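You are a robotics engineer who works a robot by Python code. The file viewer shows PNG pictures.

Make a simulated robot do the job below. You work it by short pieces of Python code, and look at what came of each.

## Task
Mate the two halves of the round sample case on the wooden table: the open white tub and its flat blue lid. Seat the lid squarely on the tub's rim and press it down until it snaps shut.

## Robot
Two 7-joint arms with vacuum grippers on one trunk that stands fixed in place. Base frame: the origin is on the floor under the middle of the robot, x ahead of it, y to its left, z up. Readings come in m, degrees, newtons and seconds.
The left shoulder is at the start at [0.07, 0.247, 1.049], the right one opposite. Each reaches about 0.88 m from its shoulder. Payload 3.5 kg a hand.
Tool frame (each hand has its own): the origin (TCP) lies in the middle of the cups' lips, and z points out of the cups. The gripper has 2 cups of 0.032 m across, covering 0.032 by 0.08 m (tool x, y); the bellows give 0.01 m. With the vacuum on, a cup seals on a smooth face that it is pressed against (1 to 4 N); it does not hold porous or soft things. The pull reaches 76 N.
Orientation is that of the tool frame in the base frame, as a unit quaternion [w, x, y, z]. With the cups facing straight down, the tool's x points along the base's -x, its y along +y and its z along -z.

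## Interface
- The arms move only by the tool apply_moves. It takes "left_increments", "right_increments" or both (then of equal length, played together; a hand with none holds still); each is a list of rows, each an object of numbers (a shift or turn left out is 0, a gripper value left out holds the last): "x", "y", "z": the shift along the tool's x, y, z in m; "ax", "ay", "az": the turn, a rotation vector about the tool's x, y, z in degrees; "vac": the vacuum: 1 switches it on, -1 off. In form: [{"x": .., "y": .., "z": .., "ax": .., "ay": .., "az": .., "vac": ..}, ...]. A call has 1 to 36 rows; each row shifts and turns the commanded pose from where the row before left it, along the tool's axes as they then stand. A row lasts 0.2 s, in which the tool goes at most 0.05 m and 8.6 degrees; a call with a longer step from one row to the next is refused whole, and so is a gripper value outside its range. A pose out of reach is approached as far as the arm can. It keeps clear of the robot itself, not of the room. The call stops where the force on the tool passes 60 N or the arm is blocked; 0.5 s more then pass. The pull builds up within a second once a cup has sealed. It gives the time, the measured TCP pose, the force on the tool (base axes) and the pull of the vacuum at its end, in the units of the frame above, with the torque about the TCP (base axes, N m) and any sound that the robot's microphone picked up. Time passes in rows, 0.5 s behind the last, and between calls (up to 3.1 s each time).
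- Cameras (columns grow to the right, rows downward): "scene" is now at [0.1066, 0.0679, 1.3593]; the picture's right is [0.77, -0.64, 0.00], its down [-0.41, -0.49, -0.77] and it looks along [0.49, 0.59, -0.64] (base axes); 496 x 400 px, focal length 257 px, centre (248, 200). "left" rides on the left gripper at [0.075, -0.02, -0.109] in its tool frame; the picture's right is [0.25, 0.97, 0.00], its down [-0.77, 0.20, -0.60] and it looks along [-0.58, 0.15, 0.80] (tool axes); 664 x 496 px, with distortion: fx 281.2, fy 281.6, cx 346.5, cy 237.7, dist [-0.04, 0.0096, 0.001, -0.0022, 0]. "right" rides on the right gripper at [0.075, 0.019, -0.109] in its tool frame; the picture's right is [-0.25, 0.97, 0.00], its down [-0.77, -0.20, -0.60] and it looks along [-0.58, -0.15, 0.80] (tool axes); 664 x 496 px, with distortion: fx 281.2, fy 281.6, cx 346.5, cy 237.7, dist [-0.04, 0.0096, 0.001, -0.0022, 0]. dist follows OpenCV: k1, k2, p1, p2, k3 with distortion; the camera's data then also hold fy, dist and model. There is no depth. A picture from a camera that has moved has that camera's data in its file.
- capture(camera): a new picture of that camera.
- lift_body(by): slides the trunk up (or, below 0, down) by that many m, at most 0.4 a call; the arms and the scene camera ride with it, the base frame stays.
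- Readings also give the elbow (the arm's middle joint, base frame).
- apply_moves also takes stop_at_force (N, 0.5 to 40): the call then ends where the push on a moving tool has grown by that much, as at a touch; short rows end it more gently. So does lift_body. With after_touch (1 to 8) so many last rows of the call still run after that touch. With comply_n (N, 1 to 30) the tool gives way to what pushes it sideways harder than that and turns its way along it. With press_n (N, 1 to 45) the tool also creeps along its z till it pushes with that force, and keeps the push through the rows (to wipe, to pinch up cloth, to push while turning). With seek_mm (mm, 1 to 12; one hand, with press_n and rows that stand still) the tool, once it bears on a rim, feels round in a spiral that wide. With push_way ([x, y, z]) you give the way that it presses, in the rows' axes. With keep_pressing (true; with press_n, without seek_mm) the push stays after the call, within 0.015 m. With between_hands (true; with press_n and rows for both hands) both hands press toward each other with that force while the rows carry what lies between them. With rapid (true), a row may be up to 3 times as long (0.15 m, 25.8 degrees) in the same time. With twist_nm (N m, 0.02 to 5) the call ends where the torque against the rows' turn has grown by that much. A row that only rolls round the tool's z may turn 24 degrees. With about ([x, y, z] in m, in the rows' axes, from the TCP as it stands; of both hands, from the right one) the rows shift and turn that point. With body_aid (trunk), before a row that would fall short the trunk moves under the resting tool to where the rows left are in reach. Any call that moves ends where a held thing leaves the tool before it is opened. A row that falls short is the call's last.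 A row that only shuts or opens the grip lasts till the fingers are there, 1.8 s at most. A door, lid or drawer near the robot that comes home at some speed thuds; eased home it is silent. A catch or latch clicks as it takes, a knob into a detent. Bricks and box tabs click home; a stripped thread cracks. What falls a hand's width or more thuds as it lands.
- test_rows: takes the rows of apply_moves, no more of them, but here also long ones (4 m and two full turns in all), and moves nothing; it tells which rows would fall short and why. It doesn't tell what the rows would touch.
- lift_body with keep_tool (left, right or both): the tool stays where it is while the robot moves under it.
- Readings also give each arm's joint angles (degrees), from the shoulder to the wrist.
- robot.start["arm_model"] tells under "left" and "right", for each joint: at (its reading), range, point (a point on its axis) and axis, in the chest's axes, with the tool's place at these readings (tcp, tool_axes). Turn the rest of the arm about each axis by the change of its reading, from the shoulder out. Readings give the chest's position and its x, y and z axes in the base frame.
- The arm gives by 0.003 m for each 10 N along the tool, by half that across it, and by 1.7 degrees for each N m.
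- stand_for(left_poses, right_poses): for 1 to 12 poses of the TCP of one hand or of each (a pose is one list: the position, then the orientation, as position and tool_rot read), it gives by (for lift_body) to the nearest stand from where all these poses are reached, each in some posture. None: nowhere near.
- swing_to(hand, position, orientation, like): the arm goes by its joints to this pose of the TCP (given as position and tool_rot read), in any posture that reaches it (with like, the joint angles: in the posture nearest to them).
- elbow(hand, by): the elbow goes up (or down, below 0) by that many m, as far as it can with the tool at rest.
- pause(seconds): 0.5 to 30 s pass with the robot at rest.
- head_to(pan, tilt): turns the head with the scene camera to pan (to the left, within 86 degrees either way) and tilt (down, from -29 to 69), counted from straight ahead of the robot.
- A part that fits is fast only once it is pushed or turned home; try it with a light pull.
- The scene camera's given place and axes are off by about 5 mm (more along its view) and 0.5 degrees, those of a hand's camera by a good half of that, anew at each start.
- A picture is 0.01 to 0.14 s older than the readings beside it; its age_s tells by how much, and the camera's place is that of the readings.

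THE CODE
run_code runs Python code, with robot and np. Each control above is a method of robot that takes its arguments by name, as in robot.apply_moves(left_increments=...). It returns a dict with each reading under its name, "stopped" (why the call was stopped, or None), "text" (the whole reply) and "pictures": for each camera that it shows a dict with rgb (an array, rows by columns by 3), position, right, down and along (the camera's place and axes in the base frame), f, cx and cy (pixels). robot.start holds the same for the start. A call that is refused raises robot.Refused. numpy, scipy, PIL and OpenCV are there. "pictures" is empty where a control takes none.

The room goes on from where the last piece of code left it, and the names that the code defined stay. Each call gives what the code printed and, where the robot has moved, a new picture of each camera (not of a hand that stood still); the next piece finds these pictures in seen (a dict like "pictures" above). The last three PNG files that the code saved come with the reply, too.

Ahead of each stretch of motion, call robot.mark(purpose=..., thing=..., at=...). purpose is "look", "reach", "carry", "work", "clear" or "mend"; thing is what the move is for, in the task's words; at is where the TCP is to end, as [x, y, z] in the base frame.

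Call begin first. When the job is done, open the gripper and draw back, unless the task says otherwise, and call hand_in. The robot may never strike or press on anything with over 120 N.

Request:
begin()

```text
The code runs in /workdir/runs/start0.
clock: 0.0
left_position: [0.3493, 0.5307, 1.1319]
left_tool_rot: [0.0, 0.0, 1.0, 0.0]
left_contact_force: [0.1, 0.0, -0.3]
left_moment: [-0.02, 0.0, -0.01]
left_pull: 0.0
left_joint angles: [169.2, 0.6, -56.9, 101.3, -26.6, -70.2, -31.3]
left_elbow: [0.1563, 0.2771, 1.3984]
right_position: [0.5385, 0.0125, 1.1179]
right_tool_rot: [0.0, 0.001, 1.0, 0.001]
right_contact_force: [0.1, 0.1, -0.1]
right_moment: [0.02, -0.03, 0.02]
right_pull: 0.1
right_joint angles: [147.8, -14.5, 40.3, 63.4, 57.2, -77.4, -15.2]
right_elbow: [0.2727, -0.139, 1.3225]
trunk travel left (down, up): [-0.545, 0.295]
chest position: [0.0003, 0.0003, 1.0496]
chest axes: [[1.0, 0.0004, -0.0001], [-0.0004, 1.0, -0.0002], [0.0001, 0.0002, 1.0]]
head pan, tilt: [50.1, 39.5]
at 0 s; pictures: scene, right, left
```

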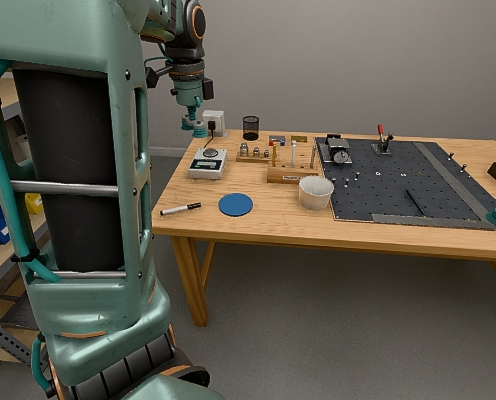

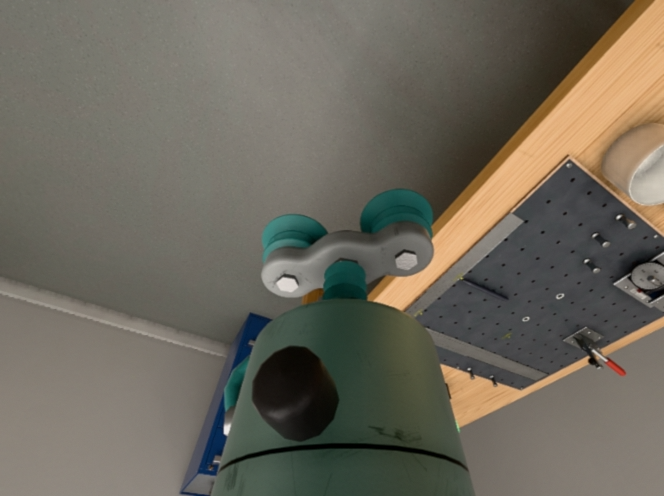

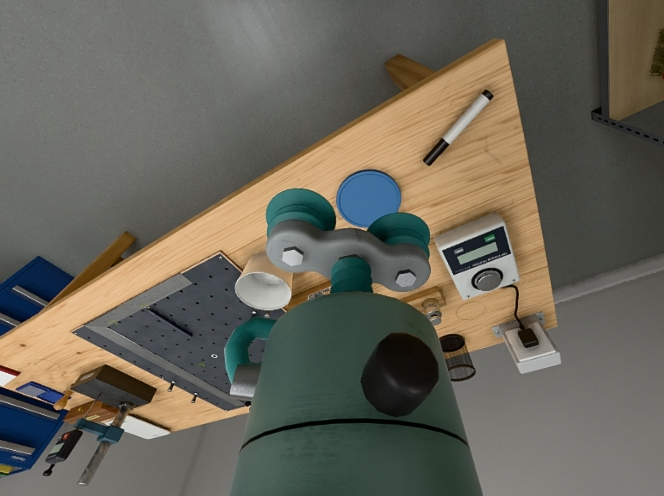

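```python
from PIL import Image
import cv2
P=robot.start['pictures']
for k,v in P.items():
    print(k,{a:(b if a!='rgb' else b.shape) for a,b in v.items()})
print(robot.start['arm_model'])
def crop(p,box,s,name):
    im=Image.fromarray(p['rgb']).crop(box)
    im=im.resize((im.width*s,im.height*s),Image.BICUBIC); im.save(name)
crop(P['scene'],(190,130,370,250),6,'a.png')
crop(P['left'],(210,150,430,330),5,'b.png')
crop(P['right'],(544,90,664,240),6,'c.png')
```

```text
scene {'position': array([0.1066, 0.0679, 1.3593]), 'right': array([ 0.7677, -0.6408,  0.    ]), 'down': array([-0.408 , -0.4887, -0.7712]), 'along': array([ 0.4942,  0.592 , -0.6366]), 'f': 256.9, 'cx': 248.0, 'cy': 200.0, 'age_s': 0.038, 'rgb': (400, 496, 3)}
right {'position': array([0.4648, 0.0328, 1.2265]), 'right': array([ 2.531e-01,  9.675e-01, -7.000e-04]), 'down': array([ 0.7707, -0.2012,  0.6045]), 'along': array([ 0.5847, -0.1536, -0.7966]), 'f': 281.2, 'cx': 346.5, 'cy': 237.7, 'fy': 281.6, 'dist': array([-0.04  ,  0.0096,  0.001 , -0.0022,  0.    ]), 'model': 'radial', 'age_s': 0.017, 'rgb': (496, 664, 3)}
left {'position': array([0.275 , 0.512 , 1.2417]), 'right': array([-2.542e-01,  9.672e-01, -3.000e-04]), 'down': array([0.7699, 0.2025, 0.6052]), 'along': array([ 0.5854,  0.1536, -0.7961]), 'f': 281.2, 'cx': 346.5, 'cy': 237.7, 'fy': 281.6, 'dist': array([-0.04  ,  0.0096,  0.001 , -0.0022,  0.    ]), 'model': 'radial', 'age_s': 0.045, 'rgb': (496, 664, 3)}
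{'left': {'at': [169.18, 0.64, -56.94, 101.32, -26.59, -70.24, -31.26], 'range': [[-66.0, 170.0], [-23.0, 147.0], [-147.0, 147.0], [2.0, 144.0], [-84.0, 84.0], [-115.0, 115.0], [-172.0, 172.0]], 'point': [[0.0699, 0.174, 0.0001], [0.0699, 0.2465, 0.0001], [0.09, 0.2477, 0.1054], [0.1535, 0.2765, 0.3475], [0.2871, 0.4918, 0.2994], [0.3496, 0.5298, 0.2732], [0.3496, 0.5298, 0.2182]], 'axis': [[0.0, -1.0, -0.0002], [-0.9822, 0.0, 0.1876], [-0.1876, -0.011, -0.9822], [-0.8244, 0.5455, 0.1513], [0.2888, 0.1754, 0.9412], [0.5192, -0.8547, -0.0001], [-0.0001, -0.0002, 1.0]], 'slides': [False, False, False, False, False, False, False], 'tcp': [0.3496, 0.5298, 0.0832], 'tool_axes': [[-1.0, -0.0003, -0.0001], [-0.0003, 1.0, 0.0002], [0.0001, 0.0002, -1.0]]}, 'right': {'at': [147.8, -14.47, 40.3, 63.35, 57.15, -77.41, -15.23], 'range': [[-66.0, 170.0], [-23.0, 147.0], [-147.0, 147.0], [2.0, 144.0], [-84.0, 84.0], [-115.0, 115.0], [-172.0, 172.0]], 'point': [[0.0699, -0.1744, 0.0], [0.0699, -0.2469, 0.0], [0.1252, -0.2201, 0.0879], [0.2716, -0.1382, 0.2759], [0.4653, 0.032, 0.276], [0.5385, 0.0122, 0.2591], [0.5385, 0.0122, 0.2041]], 'axis': [[0.0, -1.0, -0.0002], [0.8462, 0.0001, -0.5328], [0.5159, 0.2498, 0.8194], [-0.6489, 0.7384, 0.1834], [-0.2103, 0.0577, -0.9759], [-0.2624, -0.965, -0.0005], [0.0, 0.0005, -1.0]], 'slides': [False, False, False, False, False, False, False], 'tcp': [0.5385, 0.0122, 0.0691], 'tool_axes': [[-1.0, -0.0003, 0.0], [-0.0003, 1.0, 0.0005], [0.0, 0.0005, -1.0]]}}
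at 0 s; pictures: a.png, b.png, c.png
```

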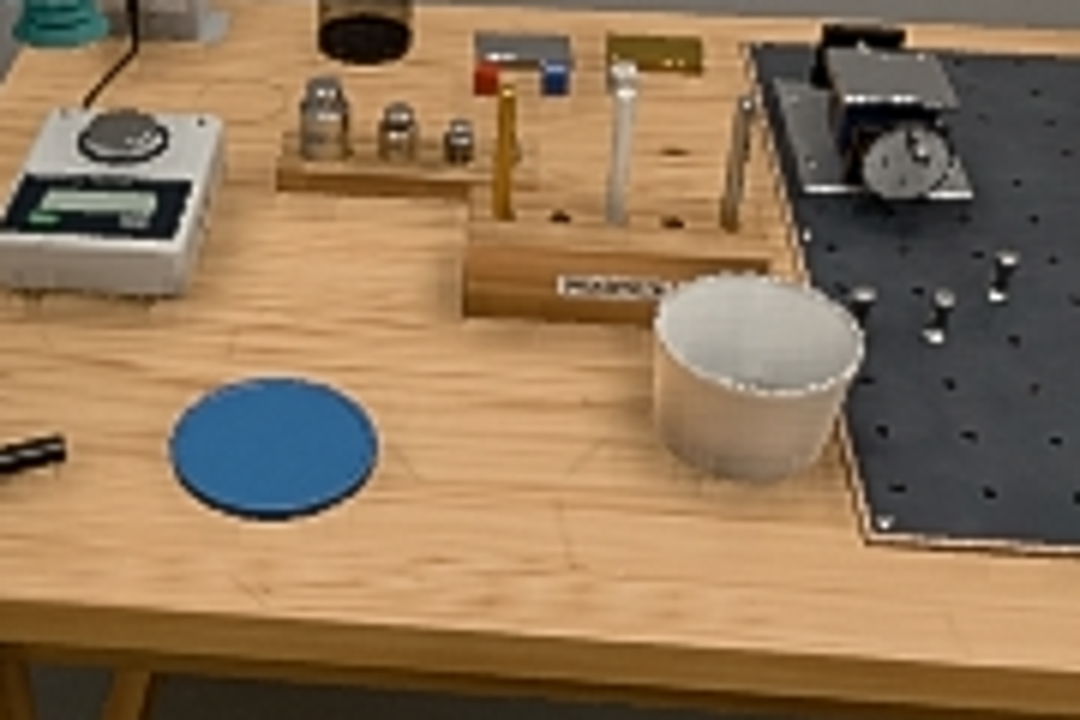

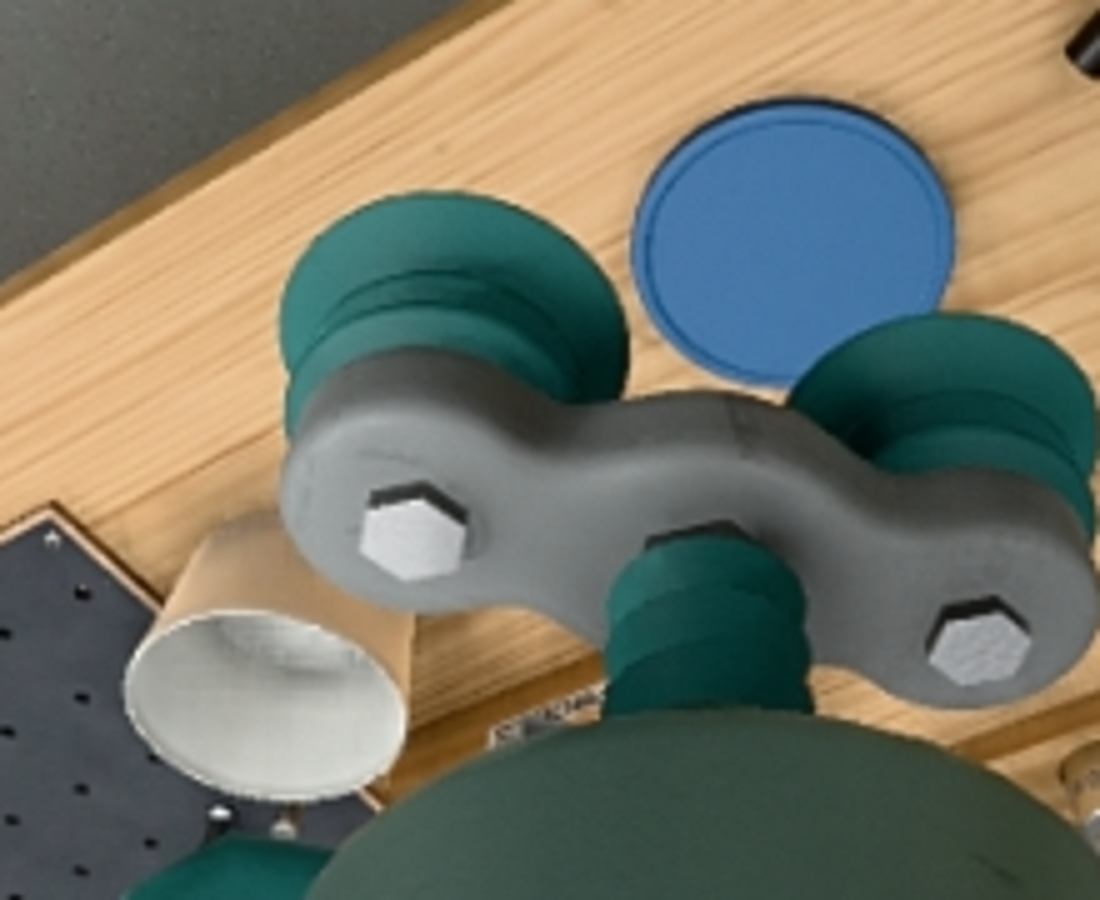

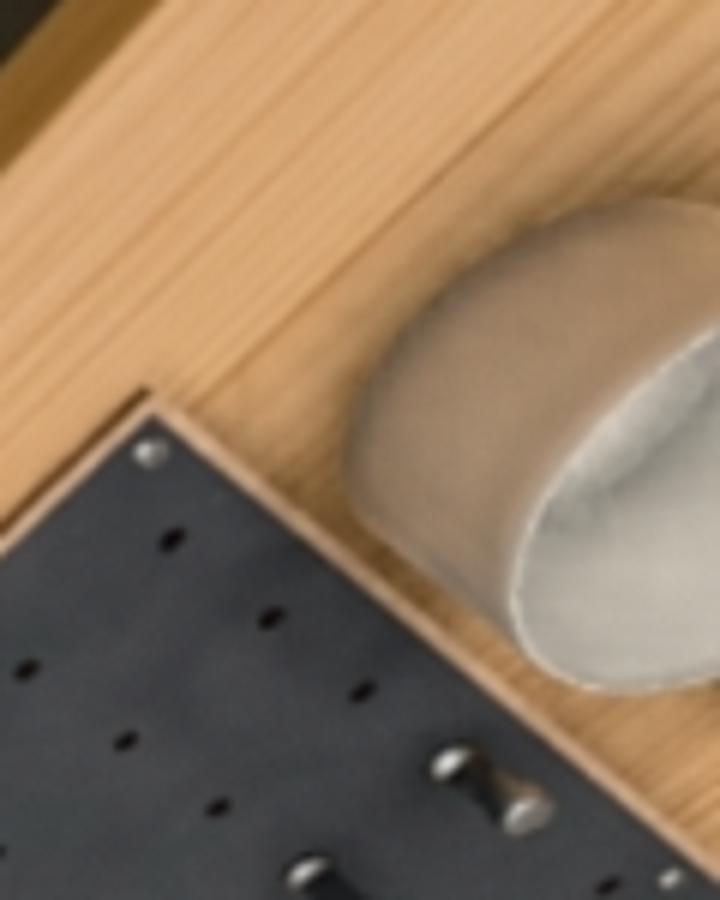

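```python
from scipy.optimize import least_squares
from scipy.ndimage import map_coordinates
from scipy.spatial.transform import Rotation as Rot
def Rm(p):
    R=np.array([p['right'],p['down'],p['along']]); u,s,vt=np.linalg.svd(R); return u@vt
def KD(p):
    return np.array([[p['f'],0,p['cx']],[0,p.get('fy',p['f']),p['cy']],[0,0,1.]]), np.array(p.get('dist',np.zeros(5)),float)
def proj(p,X):
    X=np.atleast_2d(X).astype(float); Xc=(X-p['position'])@Rm(p).T
    K,D=KD(p)
    return cv2.projectPoints(Xc,np.zeros(3),np.zeros(3),K,D)[0][:,0,:]
def ray(p,uv):
    K,D=KD(p); uv=np.atleast_2d(uv).astype(float)
    n=cv2.undistortPoints(uv[:,None,:],K,D)[:,0,:]
    d=np.c_[n,np.ones(len(n))]@Rm(p); return d/np.linalg.norm(d,axis=1)[:,None]
def onz(p,uv,z):
    d=ray(p,uv); t=(z-p['position'][2])/d[:,2]; return p['position']+d*t[:,None]
def tri(obs):
    A=np.zeros((3,3));b=np.zeros(3)
    for p,uv in obs:
        d=ray(p,uv)[0];M=np.eye(3)-np.outer(d,d);A+=M;b+=M@p['position']
    X=np.linalg.solve(A,b); return X,[ (proj(p,X)[0]-uv).round(1) for p,uv in obs]
S,L,Rr=P['scene'],P['left'],P['right']
a=lambda x,y:(190+x/6,130+y/6); b=lambda x,y:(210+x/5,150+y/5); c=lambda x,y:(544+x/6,90+y/6)
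print('lid',tri([(S,a(273,445)),(L,b(795,245))]))
print('tub',tri([(S,a(759,333)),(L,b(266,705))]))
print('screw',tri([(S,a(884,522)),(L,b(52,540)),(Rr,c(149,452))]))
print('corner',tri([(S,a(868,541)),(L,b(52,507)),(Rr,c(150,397))]))
print('pen',tri([(S,(200.5,204.5)),(L,(426,163))]))
print('pen',tri([(S,(160.5,213.5)),(L,(490,92))]))
```

```text
lid (array([0.51359084, 0.61958625, 0.77787369]), [array([ 0.7, -0.5]), array([ 0.7, -1.5])])
tub (array([0.73600346, 0.45745317, 0.84735288]), [array([ 0.7, -1. ]), array([ 0.5, -1.9])])
screw (array([0.73280166, 0.35113061, 0.78181348]), [array([ 1.7, -1.4]), array([ 1.3, -1.1]), array([-0.4, -2.2])])
corner (array([0.71724738, 0.34997395, 0.77823   ]), [array([ 1.6, -1.4]), array([ 1.2, -1. ]), array([-0.8, -2.3])])
pen (array([0.41905711, 0.69418674, 0.77893335]), [array([ 1.1, -0.5]), array([ 1.5, -2.1])])
pen (array([0.29128141, 0.74425589, 0.77440589]), [array([ 0.8, -0.1]), array([ 1.4, -1.4])])
at 0 s; pictures: none, as the robot has not moved
```

```python
def circ(c,r,n=120,th=None):
    if th is None: th=np.linspace(0,2*np.pi,n,endpoint=False)
    return np.c_[c[0]+r*np.cos(th),c[1]+r*np.sin(th),np.full(len(th),c[2])]
def overlay(p,curves,box,s,name):
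    im=np.array(Image.fromarray(p['rgb']).crop(box).resize(((box[2]-box[0])*s,(box[3]-box[1])*s),Image.BICUBIC))
    cols=[(255,0,0),(0,255,0),(255,255,0),(255,0,255),(0,255,255)]
    for i,X in enumerate(curves):
        uv=proj(p,X) if X.shape[1]==3 else X
        for u,v in uv: cv2.circle(im,(int(round((u-box[0])*s)),int(round((v-box[1])*s))),1,cols[i%5],-1)
    Image.fromarray(im).save(name)
for nm,p,pts,z in [('lidL',L,[b(633,245),b(956,240),b(790,100),b(770,386)],0.78),('lidS',S,[a(169,445),a(378,445),a(273,377),a(273,512)],0.78),
   ('tubL',L,[b(125,690),b(408,720),b(230,611),b(300,801)],0.847),('tubS',S,[a(654,322),a(864,345),a(740,273),a(775,393)],0.847)]:
    X=onz(p,pts,z)
    f=least_squares(lambda q:np.hypot(X[:,0]-q[0],X[:,1]-q[1])-q[2],[X[:,0].mean(),X[:,1].mean(),.05]); print(nm,f.x,f.fun)
q0=[0,0,1,0]
for z in (0.85,0.88,0.92):
    print(z,robot.stand_for(left_poses=[[0.514,0.62,0.775]+q0,[0.736,0.457,z]+q0]))
def row_to(p0,p1):
    d=np.array(p1)-np.array(p0); return dict(x=-d[0],y=d[1],z=-d[2])
pts=[[0.3493,0.5307,1.1319],[0.514,0.62,0.86],[0.514,0.62,0.775],[0.514,0.62,0.88],[0.736,0.457,0.88],[0.736,0.457,0.83]]
print(robot.test_rows(left_increments=[row_to(pts[i],pts[i+1]) for i in range(len(pts)-1)]))
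```

```text
lidL [0.51935915 0.6194552  0.06093782] [-0.00041169 -0.00034513  0.00040573  0.00035109]
lidS [0.51092833 0.61958074 0.06053543] [ 7.54461593e-05  7.47254330e-05 -7.06367614e-05 -7.95347184e-05]
tubL [0.74658412 0.45789577 0.05802526] [-4.25519161e-05 -4.08217693e-05  4.47273966e-05  3.86462954e-05]
tubS [0.73196955 0.45770626 0.05729211] [ 0.00042247  0.00041923 -0.00039765 -0.00044405]
0.85 {'stopped': None, 'text': 'by: None', 'by': None, 'pictures': {}}
0.88 {'stopped': None, 'text': 'by: None', 'by': None, 'pictures': {}}
0.92 {'stopped': None, 'text': 'by: None', 'by': None, 'pictures': {}}
{'stopped': None, 'text': 'left hand would fall short: row 4, 5 (row 4: the arm is stretched; short by 0.011 m and 0.0 degrees; no clear posture reaches the last pose from here; it does with the tool turned by [21.0, -21.0, 0.0] degrees about the base axes; with body_aid the robot looks for a place from which the rows are in reach)', 'left hand would fall short': 'row 4, 5 (row 4: the arm is stretched; short by 0.011 m and 0.0 degrees; no clear posture reaches the last pose from here; it does with the tool turned by [21.0, -21.0, 0.0] degrees about the base axes; with body_aid the robot looks for a place from which the rows are in reach)', 'pictures': {}}
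at 0 s; pictures: scene
```

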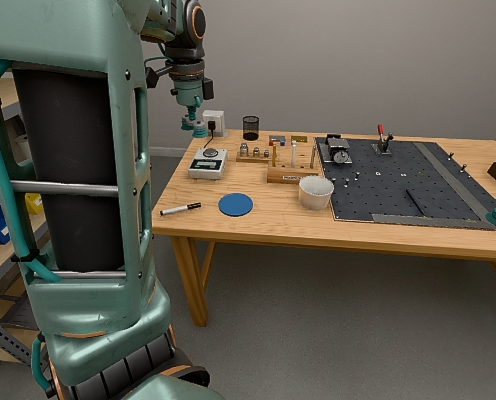

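```python
def q2R(q): return Rot.from_quat([q[1],q[2],q[3],q[0]]).as_matrix()
def R2q(R):
    q=Rot.from_matrix(R).as_quat(); return [q[3],q[0],q[1],q[2]]
st=robot.start
print([k for k in st])
def cups(pos,q):
    R=q2R(q); return [pos+circ([0,s*0.024,0],0.016,60)@R.T for s in (1,-1)]
overlay(L,cups(np.array(st['left_position']),st['left_tool_rot']),(250,170,450,310),6,'a.png')
overlay(Rr,cups(np.array(st['right_position']),st['right_tool_rot']),(250,170,450,310),6,'b.png')
for nm,p in (('left',L),('right',Rr)):
    R=q2R(st[nm+'_tool_rot']); print((p['position']-st[nm+'_position'])@R, Rm(p)@R)
print(st['left_position'],st['left_tool_rot'])
```

```text
['stopped', 'text', 'clock', 'left_position', 'left_tool_rot', 'left_contact_force', 'left_moment', 'left_pull', 'left_joint angles', 'left_elbow', 'right_position', 'right_tool_rot', 'right_contact_force', 'right_moment', 'right_pull', 'right_joint angles', 'right_elbow', 'trunk travel left (down, up)', 'chest position', 'chest axes', 'head pan, tilt', 'pictures', 'arm_model']
[ 0.0743 -0.0187 -0.1098] [[ 2.54173416e-01  9.67158616e-01  2.93417366e-04]
 [-7.69887392e-01  2.02513300e-01 -6.05195644e-01]
 [-5.85379602e-01  1.53598746e-01  7.96076722e-01]]
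[ 0.07374067  0.02036972 -0.10855933] [[-0.25117596  0.9679378   0.00265431]
 [-0.7711519  -0.19845195 -0.60493105]
 [-0.58500888 -0.15399101  0.79627343]]
[0.3493, 0.5307, 1.1319] [0.0, 0.0, 1.0, 0.0]
at 0 s; pictures: a.png, b.png
```

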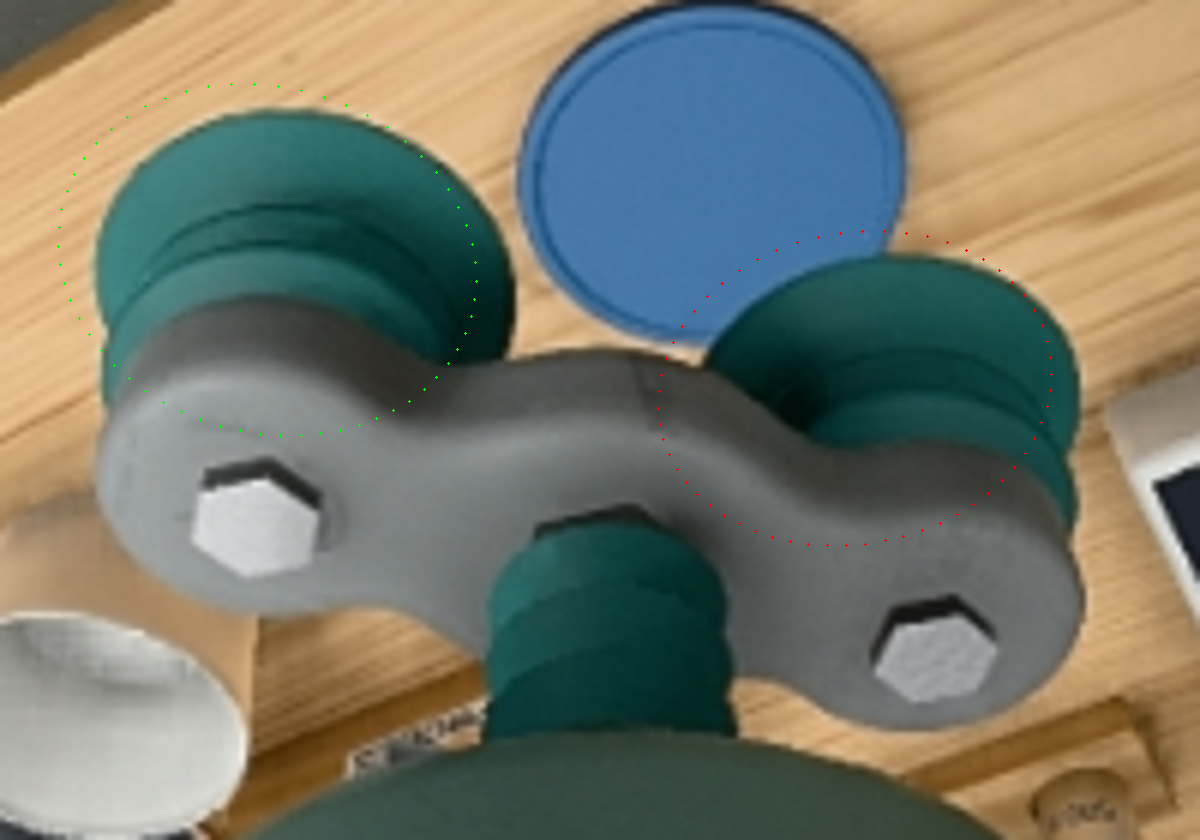

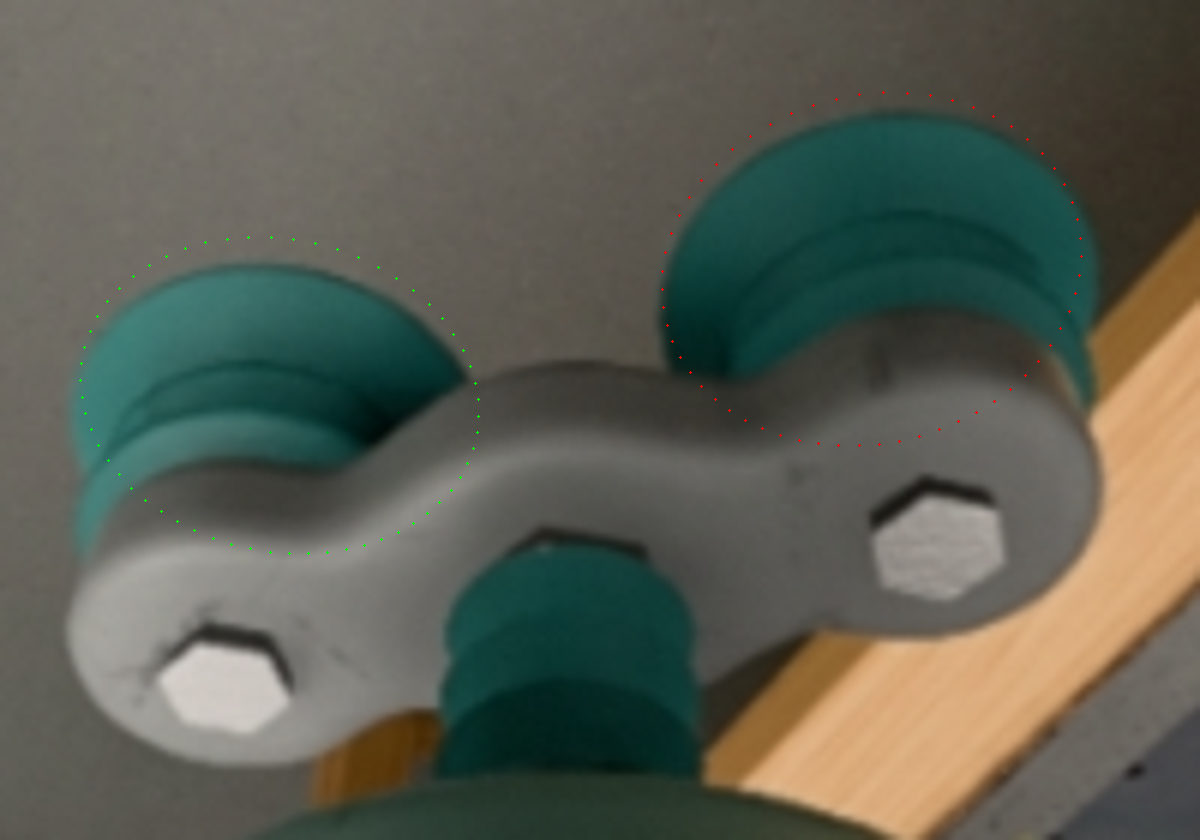

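```python
def yawR(deg): return Rot.from_euler('z',deg,degrees=True).as_matrix()@np.diag([-1.,1,-1])
def rows_from(poses):
    out=[]
    for (p0,R0),(p1,R1) in zip(poses[:-1],poses[1:]):
        d=R0.T@(np.array(p1)-np.array(p0)); w=Rot.from_matrix(R0.T@R1).as_rotvec(degrees=True)
        out.append(dict(x=float(d[0]),y=float(d[1]),z=float(d[2]),ax=float(w[0]),ay=float(w[1]),az=float(w[2])))
    return out
def bez(ctrl,s):
    c=[np.array(x,float) for x in ctrl]
    while len(c)>1: c=[(1-s)*u+s*v for u,v in zip(c[:-1],c[1:])]
    return c[0]
def path(ctrl,R0,R1,n):
    ss=np.linspace(0,1,400); pp=np.array([bez(ctrl,s) for s in ss]); ln=np.r_[0,np.cumsum(np.linalg.norm(np.diff(pp,axis=0),axis=1))]
    w=Rot.from_matrix(R0.T@R1).as_rotvec(); out=[]
    for t in np.linspace(0,1,n+1):
        e=0.5-0.5*np.cos(np.pi*t); s=np.interp(e*ln[-1],ln,ss)
        out.append((bez(ctrl,s),R0@Rot.from_rotvec(w*e).as_matrix()))
    return out
views=[dict(p=L,pos=np.array(st['left_position']),R=q2R(st['left_tool_rot']),j=st['left_joint angles'])]
def keep(r):
    p=r['pictures'].get('left') or robot.capture(camera='left')['pictures']['left']
    views.append(dict(p=p,pos=np.array(r['left_position']),R=q2R(r['left_tool_rot']),j=r['left_joint angles']))
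cmd=(np.array(st['left_position']),yawR(0))
tgt=[0.485,0.612,0.92]
ps=path([cmd[0],[0.45,0.59,1.03],tgt],cmd[1],yawR(0),10)
rows=rows_from(ps)
print(robot.test_rows(left_increments=rows)['text'])
robot.mark(purpose='reach',thing='flat blue lid',at=tgt)
r=robot.apply_moves(left_increments=rows); cmd=ps[-1]; print(r['text']); keep(r)
```

```text
every row is in reach
clock: 2.5
left_position: [0.4861, 0.6116, 0.9201]
left_tool_rot: [0.0, 0.0, 1.0, 0.0]
left_contact_force: [0.5, -0.4, -1.1]
left_moment: [0.01, 0.01, 0.01]
left_pull: 0.2
left_joint angles: [139.6, 21.8, -43.4, 82.9, -22.7, -51.7, -27.8]
left_elbow: [0.299, 0.4011, 1.2803]
right_position: [0.5387, 0.0124, 1.118]
right_tool_rot: [0.0, 0.001, 1.0, 0.001]
right_contact_force: [0.2, -0.2, 0.1]
right_moment: [-0.01, 0.01, 0.01]
right_pull: 0.0
right_joint angles: [147.8, -14.5, 40.2, 63.3, 57.1, -77.5, -15.2]
right_elbow: [0.2727, -0.139, 1.3225]
left joints allow a turn about the tool's z of: [170.0, -260.0]
trunk travel left (down, up): [-0.545, 0.295]
chest position: [0.0004, 0.0003, 1.0496]
chest axes: [[1.0, 0.0, -0.0002], [0.0, 1.0, -0.0002], [0.0002, 0.0002, 1.0]]
head pan, tilt: [50.1, 39.5]
at 2 s; pictures: scene, left
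```

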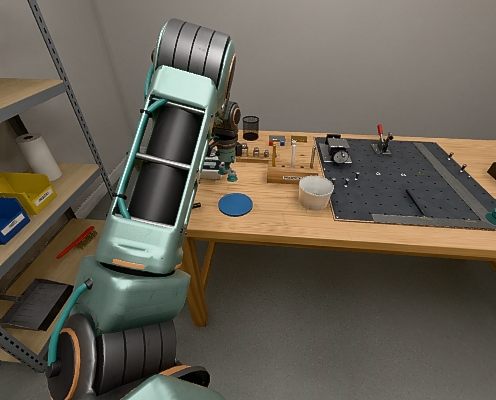

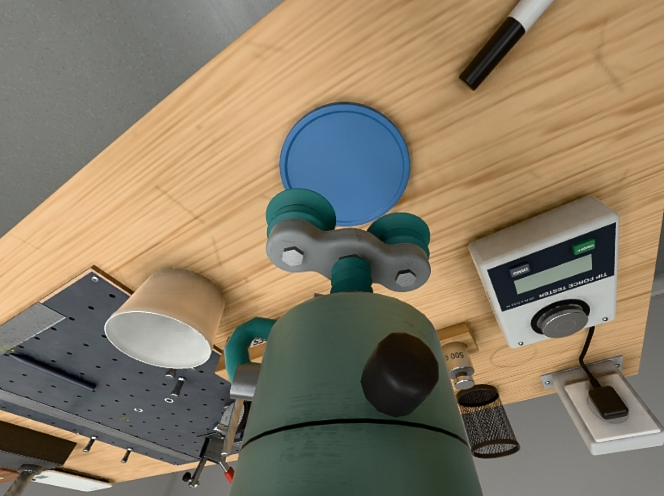

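```python
L1=views[1]['p']
for v in views: print((v['p']['position']-v['pos'])@v['R'], (Rm(v['p'])@v['R']).round(4).tolist())
crop(L1,(265,90,425,240),7,'a.png')
crop(L1,(90,255,240,385),7,'b.png')
print(tri([(L,b(795,245)),(L1,(345,165))]),tri([(L,b(266,705)),(L1,(158.5,340))]),tri([(L,b(52,540)),(L1,(95,280))]))
```

```text
[ 0.0743 -0.0187 -0.1098] [[0.2542, 0.9672, 0.0003], [-0.7699, 0.2025, -0.6052], [-0.5854, 0.1536, 0.7961]]
[ 0.076  -0.0202 -0.1111] [[0.2542, 0.9672, 0.0008], [-0.7704, 0.2029, -0.6044], [-0.5847, 0.1531, 0.7967]]
(array([0.50298912, 0.61371139, 0.80364333]), [array([ 0.4, -0.3]), array([-0.7,  0.5])]) (array([0.73642662, 0.45740827, 0.85186062]), [array([-0.1, -0.1]), array([0.1, 0.3])]) (array([0.73021452, 0.35124275, 0.78943748]), [array([0.1, 0.3]), array([-0.1, -0.6])])
at 2 s; pictures: a.png, b.png
```

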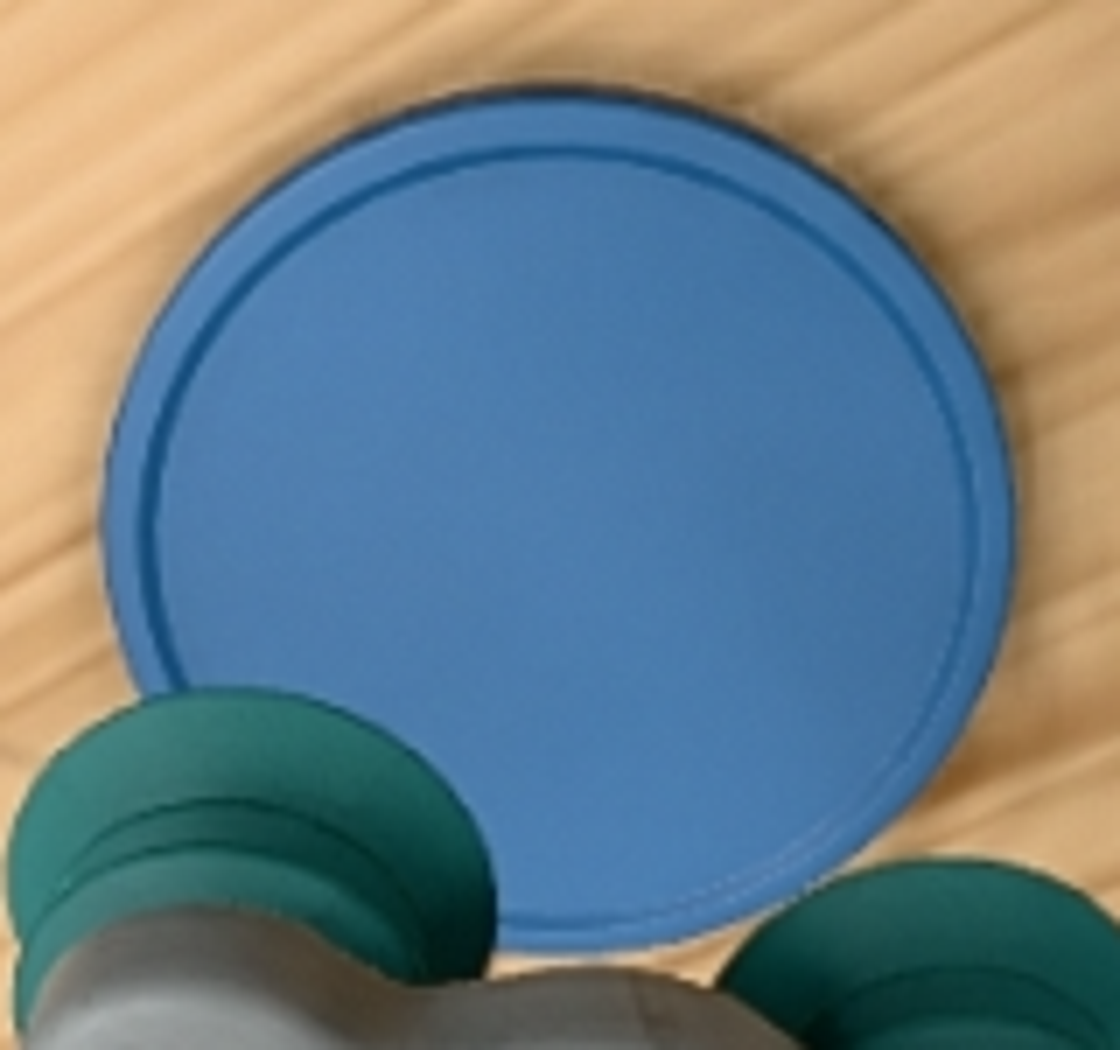

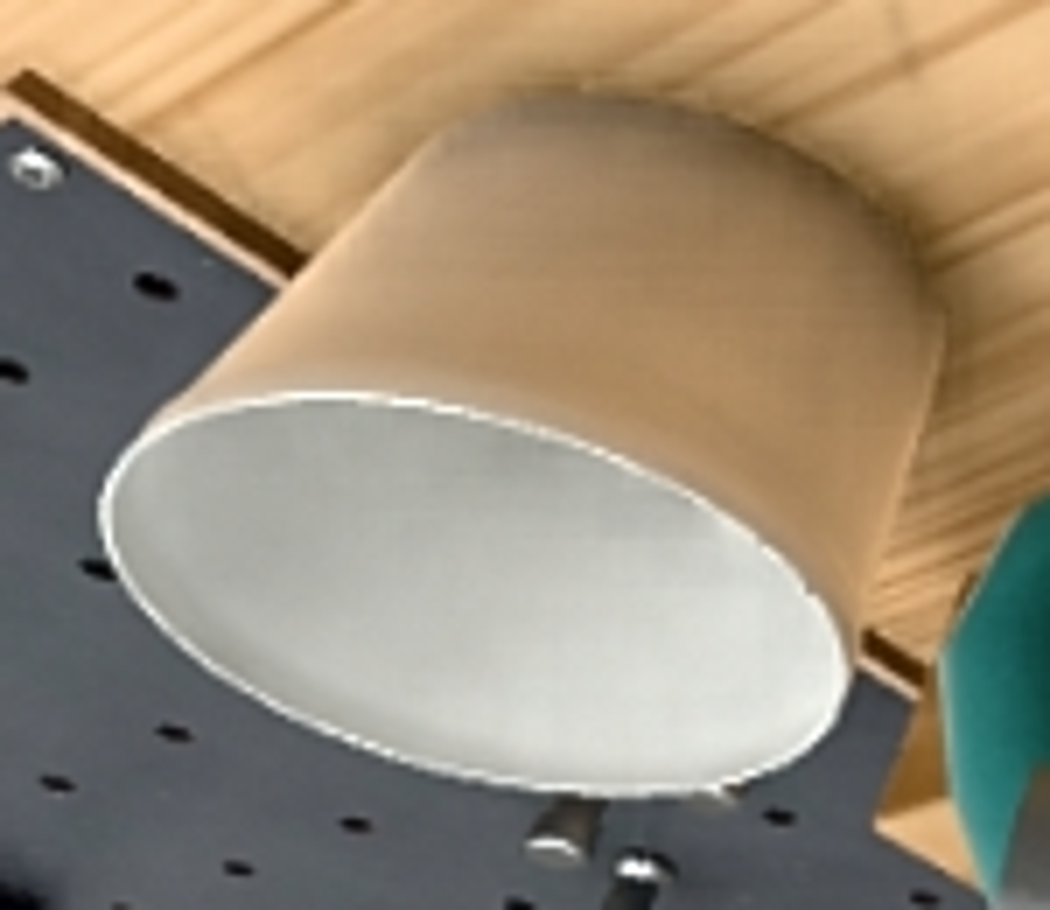

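```python
def ell_from(pts,n=90):
    (cx,cy),(A,B),an=cv2.fitEllipse(np.array(pts,np.float32)); t=np.linspace(0,2*np.pi,n,endpoint=False); an=np.radians(an)
    return np.c_[cx+A/2*np.cos(t)*np.cos(an)-B/2*np.sin(t)*np.sin(an),cy+A/2*np.cos(t)*np.sin(an)+B/2*np.sin(t)*np.cos(an)]
def samp(ch,uv): return map_coordinates(ch,[uv[...,1]-.5,uv[...,0]-.5],order=3,mode='nearest')
def normals(uv):
    t=np.roll(uv,-1,0)-np.roll(uv,1,0); n=np.c_[t[:,1],-t[:,0]]; n/=np.linalg.norm(n,axis=1)[:,None]
    return n*np.sign(((uv-uv.mean(0))*n).sum())
def refine(ch,uv,w=3,mode='fall'):
    n=normals(uv); s=np.arange(-w,w+.01,.05); pr=samp(ch,uv[:,None,:]+s[None,:,None]*n[:,None,:])
    from scipy.ndimage import gaussian_filter1d as g
    sc={'fall':-g(pr,8,axis=1,order=1,mode='nearest'),'rise':g(pr,8,axis=1,order=1,mode='nearest'),'ridge':-g(pr,10,axis=1,order=2,mode='nearest',truncate=6),'max':pr,'min':-pr}[mode]
    k=sc.argmax(1); return uv+s[k][:,None]*n,n,(k>3)&(k<len(s)-4)
def col(p,uv): return np.stack([samp(p['rgb'][...,i].astype(float),uv) for i in range(3)],-1)
isblue=lambda c:(c[:,2]>c[:,1]+20)&(c[:,2]>c[:,0]+45)
iswood=lambda c:(c[:,0]>c[:,2]+30)
isteal=lambda c:(c[:,1]>c[:,0]+12)&(c[:,1]>c[:,2]-6)
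def lid_edge(p,uv,w=3):
    im=p['rgb'].astype(float); e,n,ok=refine(im[...,2]-0.6*im[...,0],uv,w)
    ok&=isblue(col(p,e-2*n))&~isteal(col(p,e+4*n))&~isblue(col(p,e+4*n)); return e[ok]
def tub_edge(p,uv,w=2):
    im=p['rgb'].astype(float); e,n,ok=refine(im.mean(2),uv,w,'max'); return e[ok]
A7=lambda x,y:(265+x/7,90+y/7); B7=lambda x,y:(90+x/7,255+y/7); C6=lambda x,y:(250+x/6,170+y/6)
views[0]['lid']=lid_edge(L,ell_from([b(633,245),b(956,240),b(790,102),b(770,386),b(680,145),b(905,140),b(680,345)]))
views[1]['lid']=lid_edge(L1,ell_from([A7(105,520),A7(1015,520),A7(560,97),A7(570,952),A7(240,215),A7(880,215),A7(900,815)]))
views[0]['tub']=tub_edge(L,ell_from([b(128,690),b(405,720),b(230,612),b(300,797),b(160,635),b(350,648),b(190,770)]))
views[1]['tub']=tub_edge(L1,ell_from([B7(106,515),B7(340,398),B7(845,675),B7(630,793),B7(600,450),B7(300,720),B7(170,428),B7(780,760)]))
im=L1['rgb'].astype(float)
cupE=[]
for pts in ([C6(96,260),C6(280,108),C6(515,295),C6(150,160),C6(440,170),C6(300,460)],[C6(705,365),C6(900,254),C6(1080,400),C6(780,285),C6(1020,295),C6(880,565)]):
    uv=ell_from(pts,70); E=[]
    for p in (L,L1):
        im=p['rgb'].astype(float); e,n,ok=refine(im[...,0],uv,3,'rise'); ok&=isteal(col(p,e-2.5*n))&iswood(col(p,e+3*n))&(e[:,1]<uv[:,1].mean()+2); E.append(e[ok])
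    cupE.append(np.vstack(E))
overlay(L1,[views[1]['lid'],views[1]['tub']]+cupE,(90,90,450,385),4,'a.png')
overlay(L,[views[0]['lid'],views[0]['tub']],(210,150,430,330),5,'b.png')
# top-down rectified table pictures
def ortho(p,z,x0=0.3,x1=0.95,y0=0.2,y1=0.9,res=0.001):
    xs=np.arange(x0,x1,res);ys=np.arange(y0,y1,res);X,Y=np.meshgrid(xs,ys)
    uv=proj(p,np.c_[X.ravel(),Y.ravel(),np.full(X.size,z)]).reshape(*X.shape,2).astype(np.float32)
    return cv2.remap(p['rgb'],uv[...,0]-.5,uv[...,1]-.5,cv2.INTER_CUBIC),uv
Image.fromarray(np.hstack([ortho(L,0.78)[0],ortho(L1,0.78)[0]])).save('c.png')
```

```text
at 2 s; pictures: a.png, b.png, c.png
```

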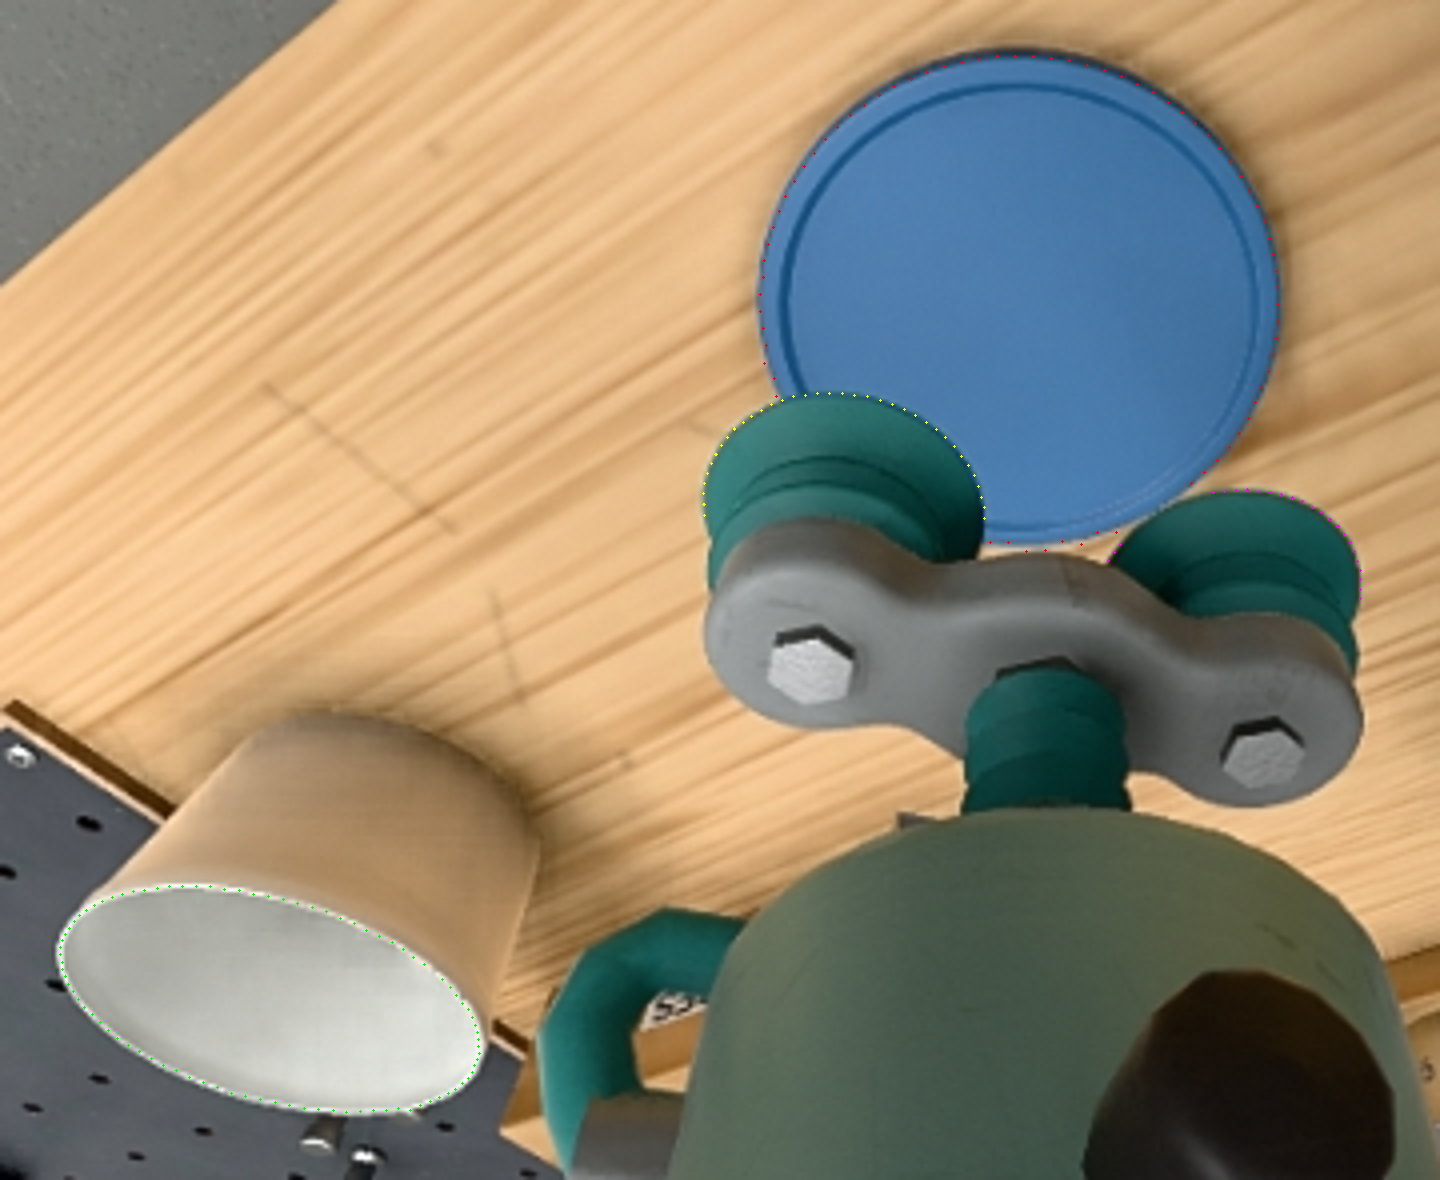

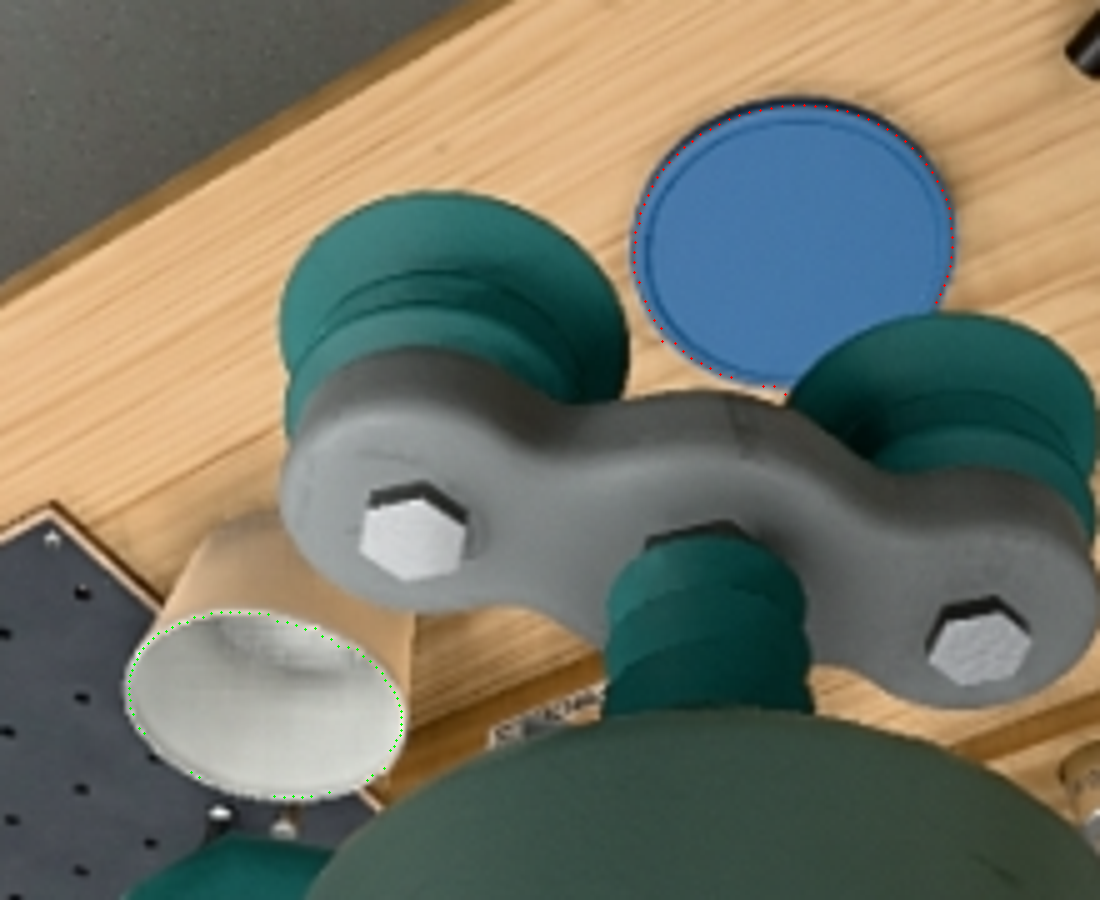

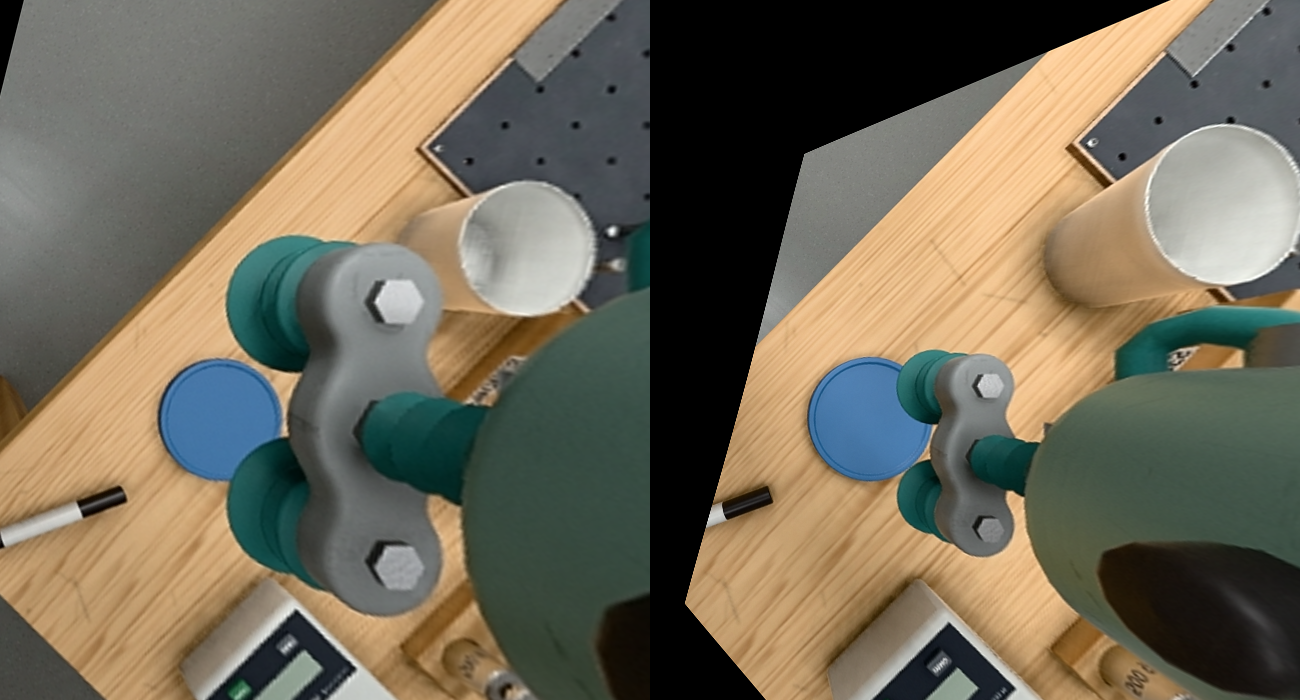

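```python
from scipy.ndimage import gaussian_filter, minimum_filter
lum=lambda p:p['rgb'].astype(float)@[.299,.587,.114]
def lid_edge(p,uv,w=3.5):
    e,n,ok=refine(lum(p),uv,w,'rise')
    ci=col(p,e-4*n); ok&=(ci[:,2]>ci[:,1]+12)&iswood(col(p,e+3*n)); return e[ok]
for v in views[:2]: v['lid']=lid_edge(v['p'],ell_from(v['lid']))
def holes(p,g,z,rad=2.5,lim=None):
    Y=lum(p); D=gaussian_filter(Y,0.9)-gaussian_filter(Y,3); out=[]
    c_,s_=np.cos(g[2]),np.sin(g[2])
    for i in range(0,12):
        for j in range(0,10):
            X=np.array([g[0]+g[3]*(i*c_-j*s_),g[1]+g[3]*(i*s_+j*c_),z]); u,v=proj(p,X)[0]
            if not(10<u<Y.shape[1]-10 and 10<v<Y.shape[0]-10): continue
            gx,gy=np.meshgrid(np.arange(-rad,rad+.01,.1),np.arange(-rad,rad+.01,.1)); uv=np.stack([u+gx,v+gy],-1)
            d=samp(D,uv); k=np.unravel_index(d.argmin(),d.shape); e=uv[k]
            ring=col(p,e+circ([0,0,0],6,16)[:,:2])
            if d.min()<-7 and 0<k[0]<d.shape[0]-1 and 0<k[1]<d.shape[1]-1 and ring.mean(1).std()<7 and ring[:,2].mean()>=ring[:,1].mean() and ring.mean()<110: out.append([i,j,e[0],e[1]])
    return np.array(out)
g0=[0.7695,0.361,np.radians(-45),0.05]
views[0]['holes']=holes(L,g0,0.78,3)
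X=onz(L1,[B7(155,287),B7(8,371)],0.787);print(X)
views[1]['holes']=holes(L1,[X[0,0],X[0,1],np.radians(-45),0.0495],0.787,3)
X=onz(Rr,[c(172,540),c(272,618)],0.785);print(X)
hR=holes(Rr,[X[0,0],X[0,1],np.radians(-45),0.05],0.785,4)
print(len(views[0]['holes']),len(views[1]['holes']),len(hR))
overlay(L,[views[0]['holes'][:,2:],views[0]['lid']],(60,160,420,420),4,'a.png')
overlay(L1,[views[1]['holes'][:,2:],views[1]['lid']],(0,90,420,480),3,'b.png')
overlay(Rr,[hR[:,2:]],(400,140,664,400),4,'c.png')
```

```text
[[0.76175386 0.36288367 0.787     ]
 [0.79705284 0.32764458 0.787     ]]
[[0.76618735 0.36272519 0.785     ]
 [0.80146175 0.39874023 0.785     ]]
29 39 54
at 2 s; pictures: a.png, b.png, c.png
```

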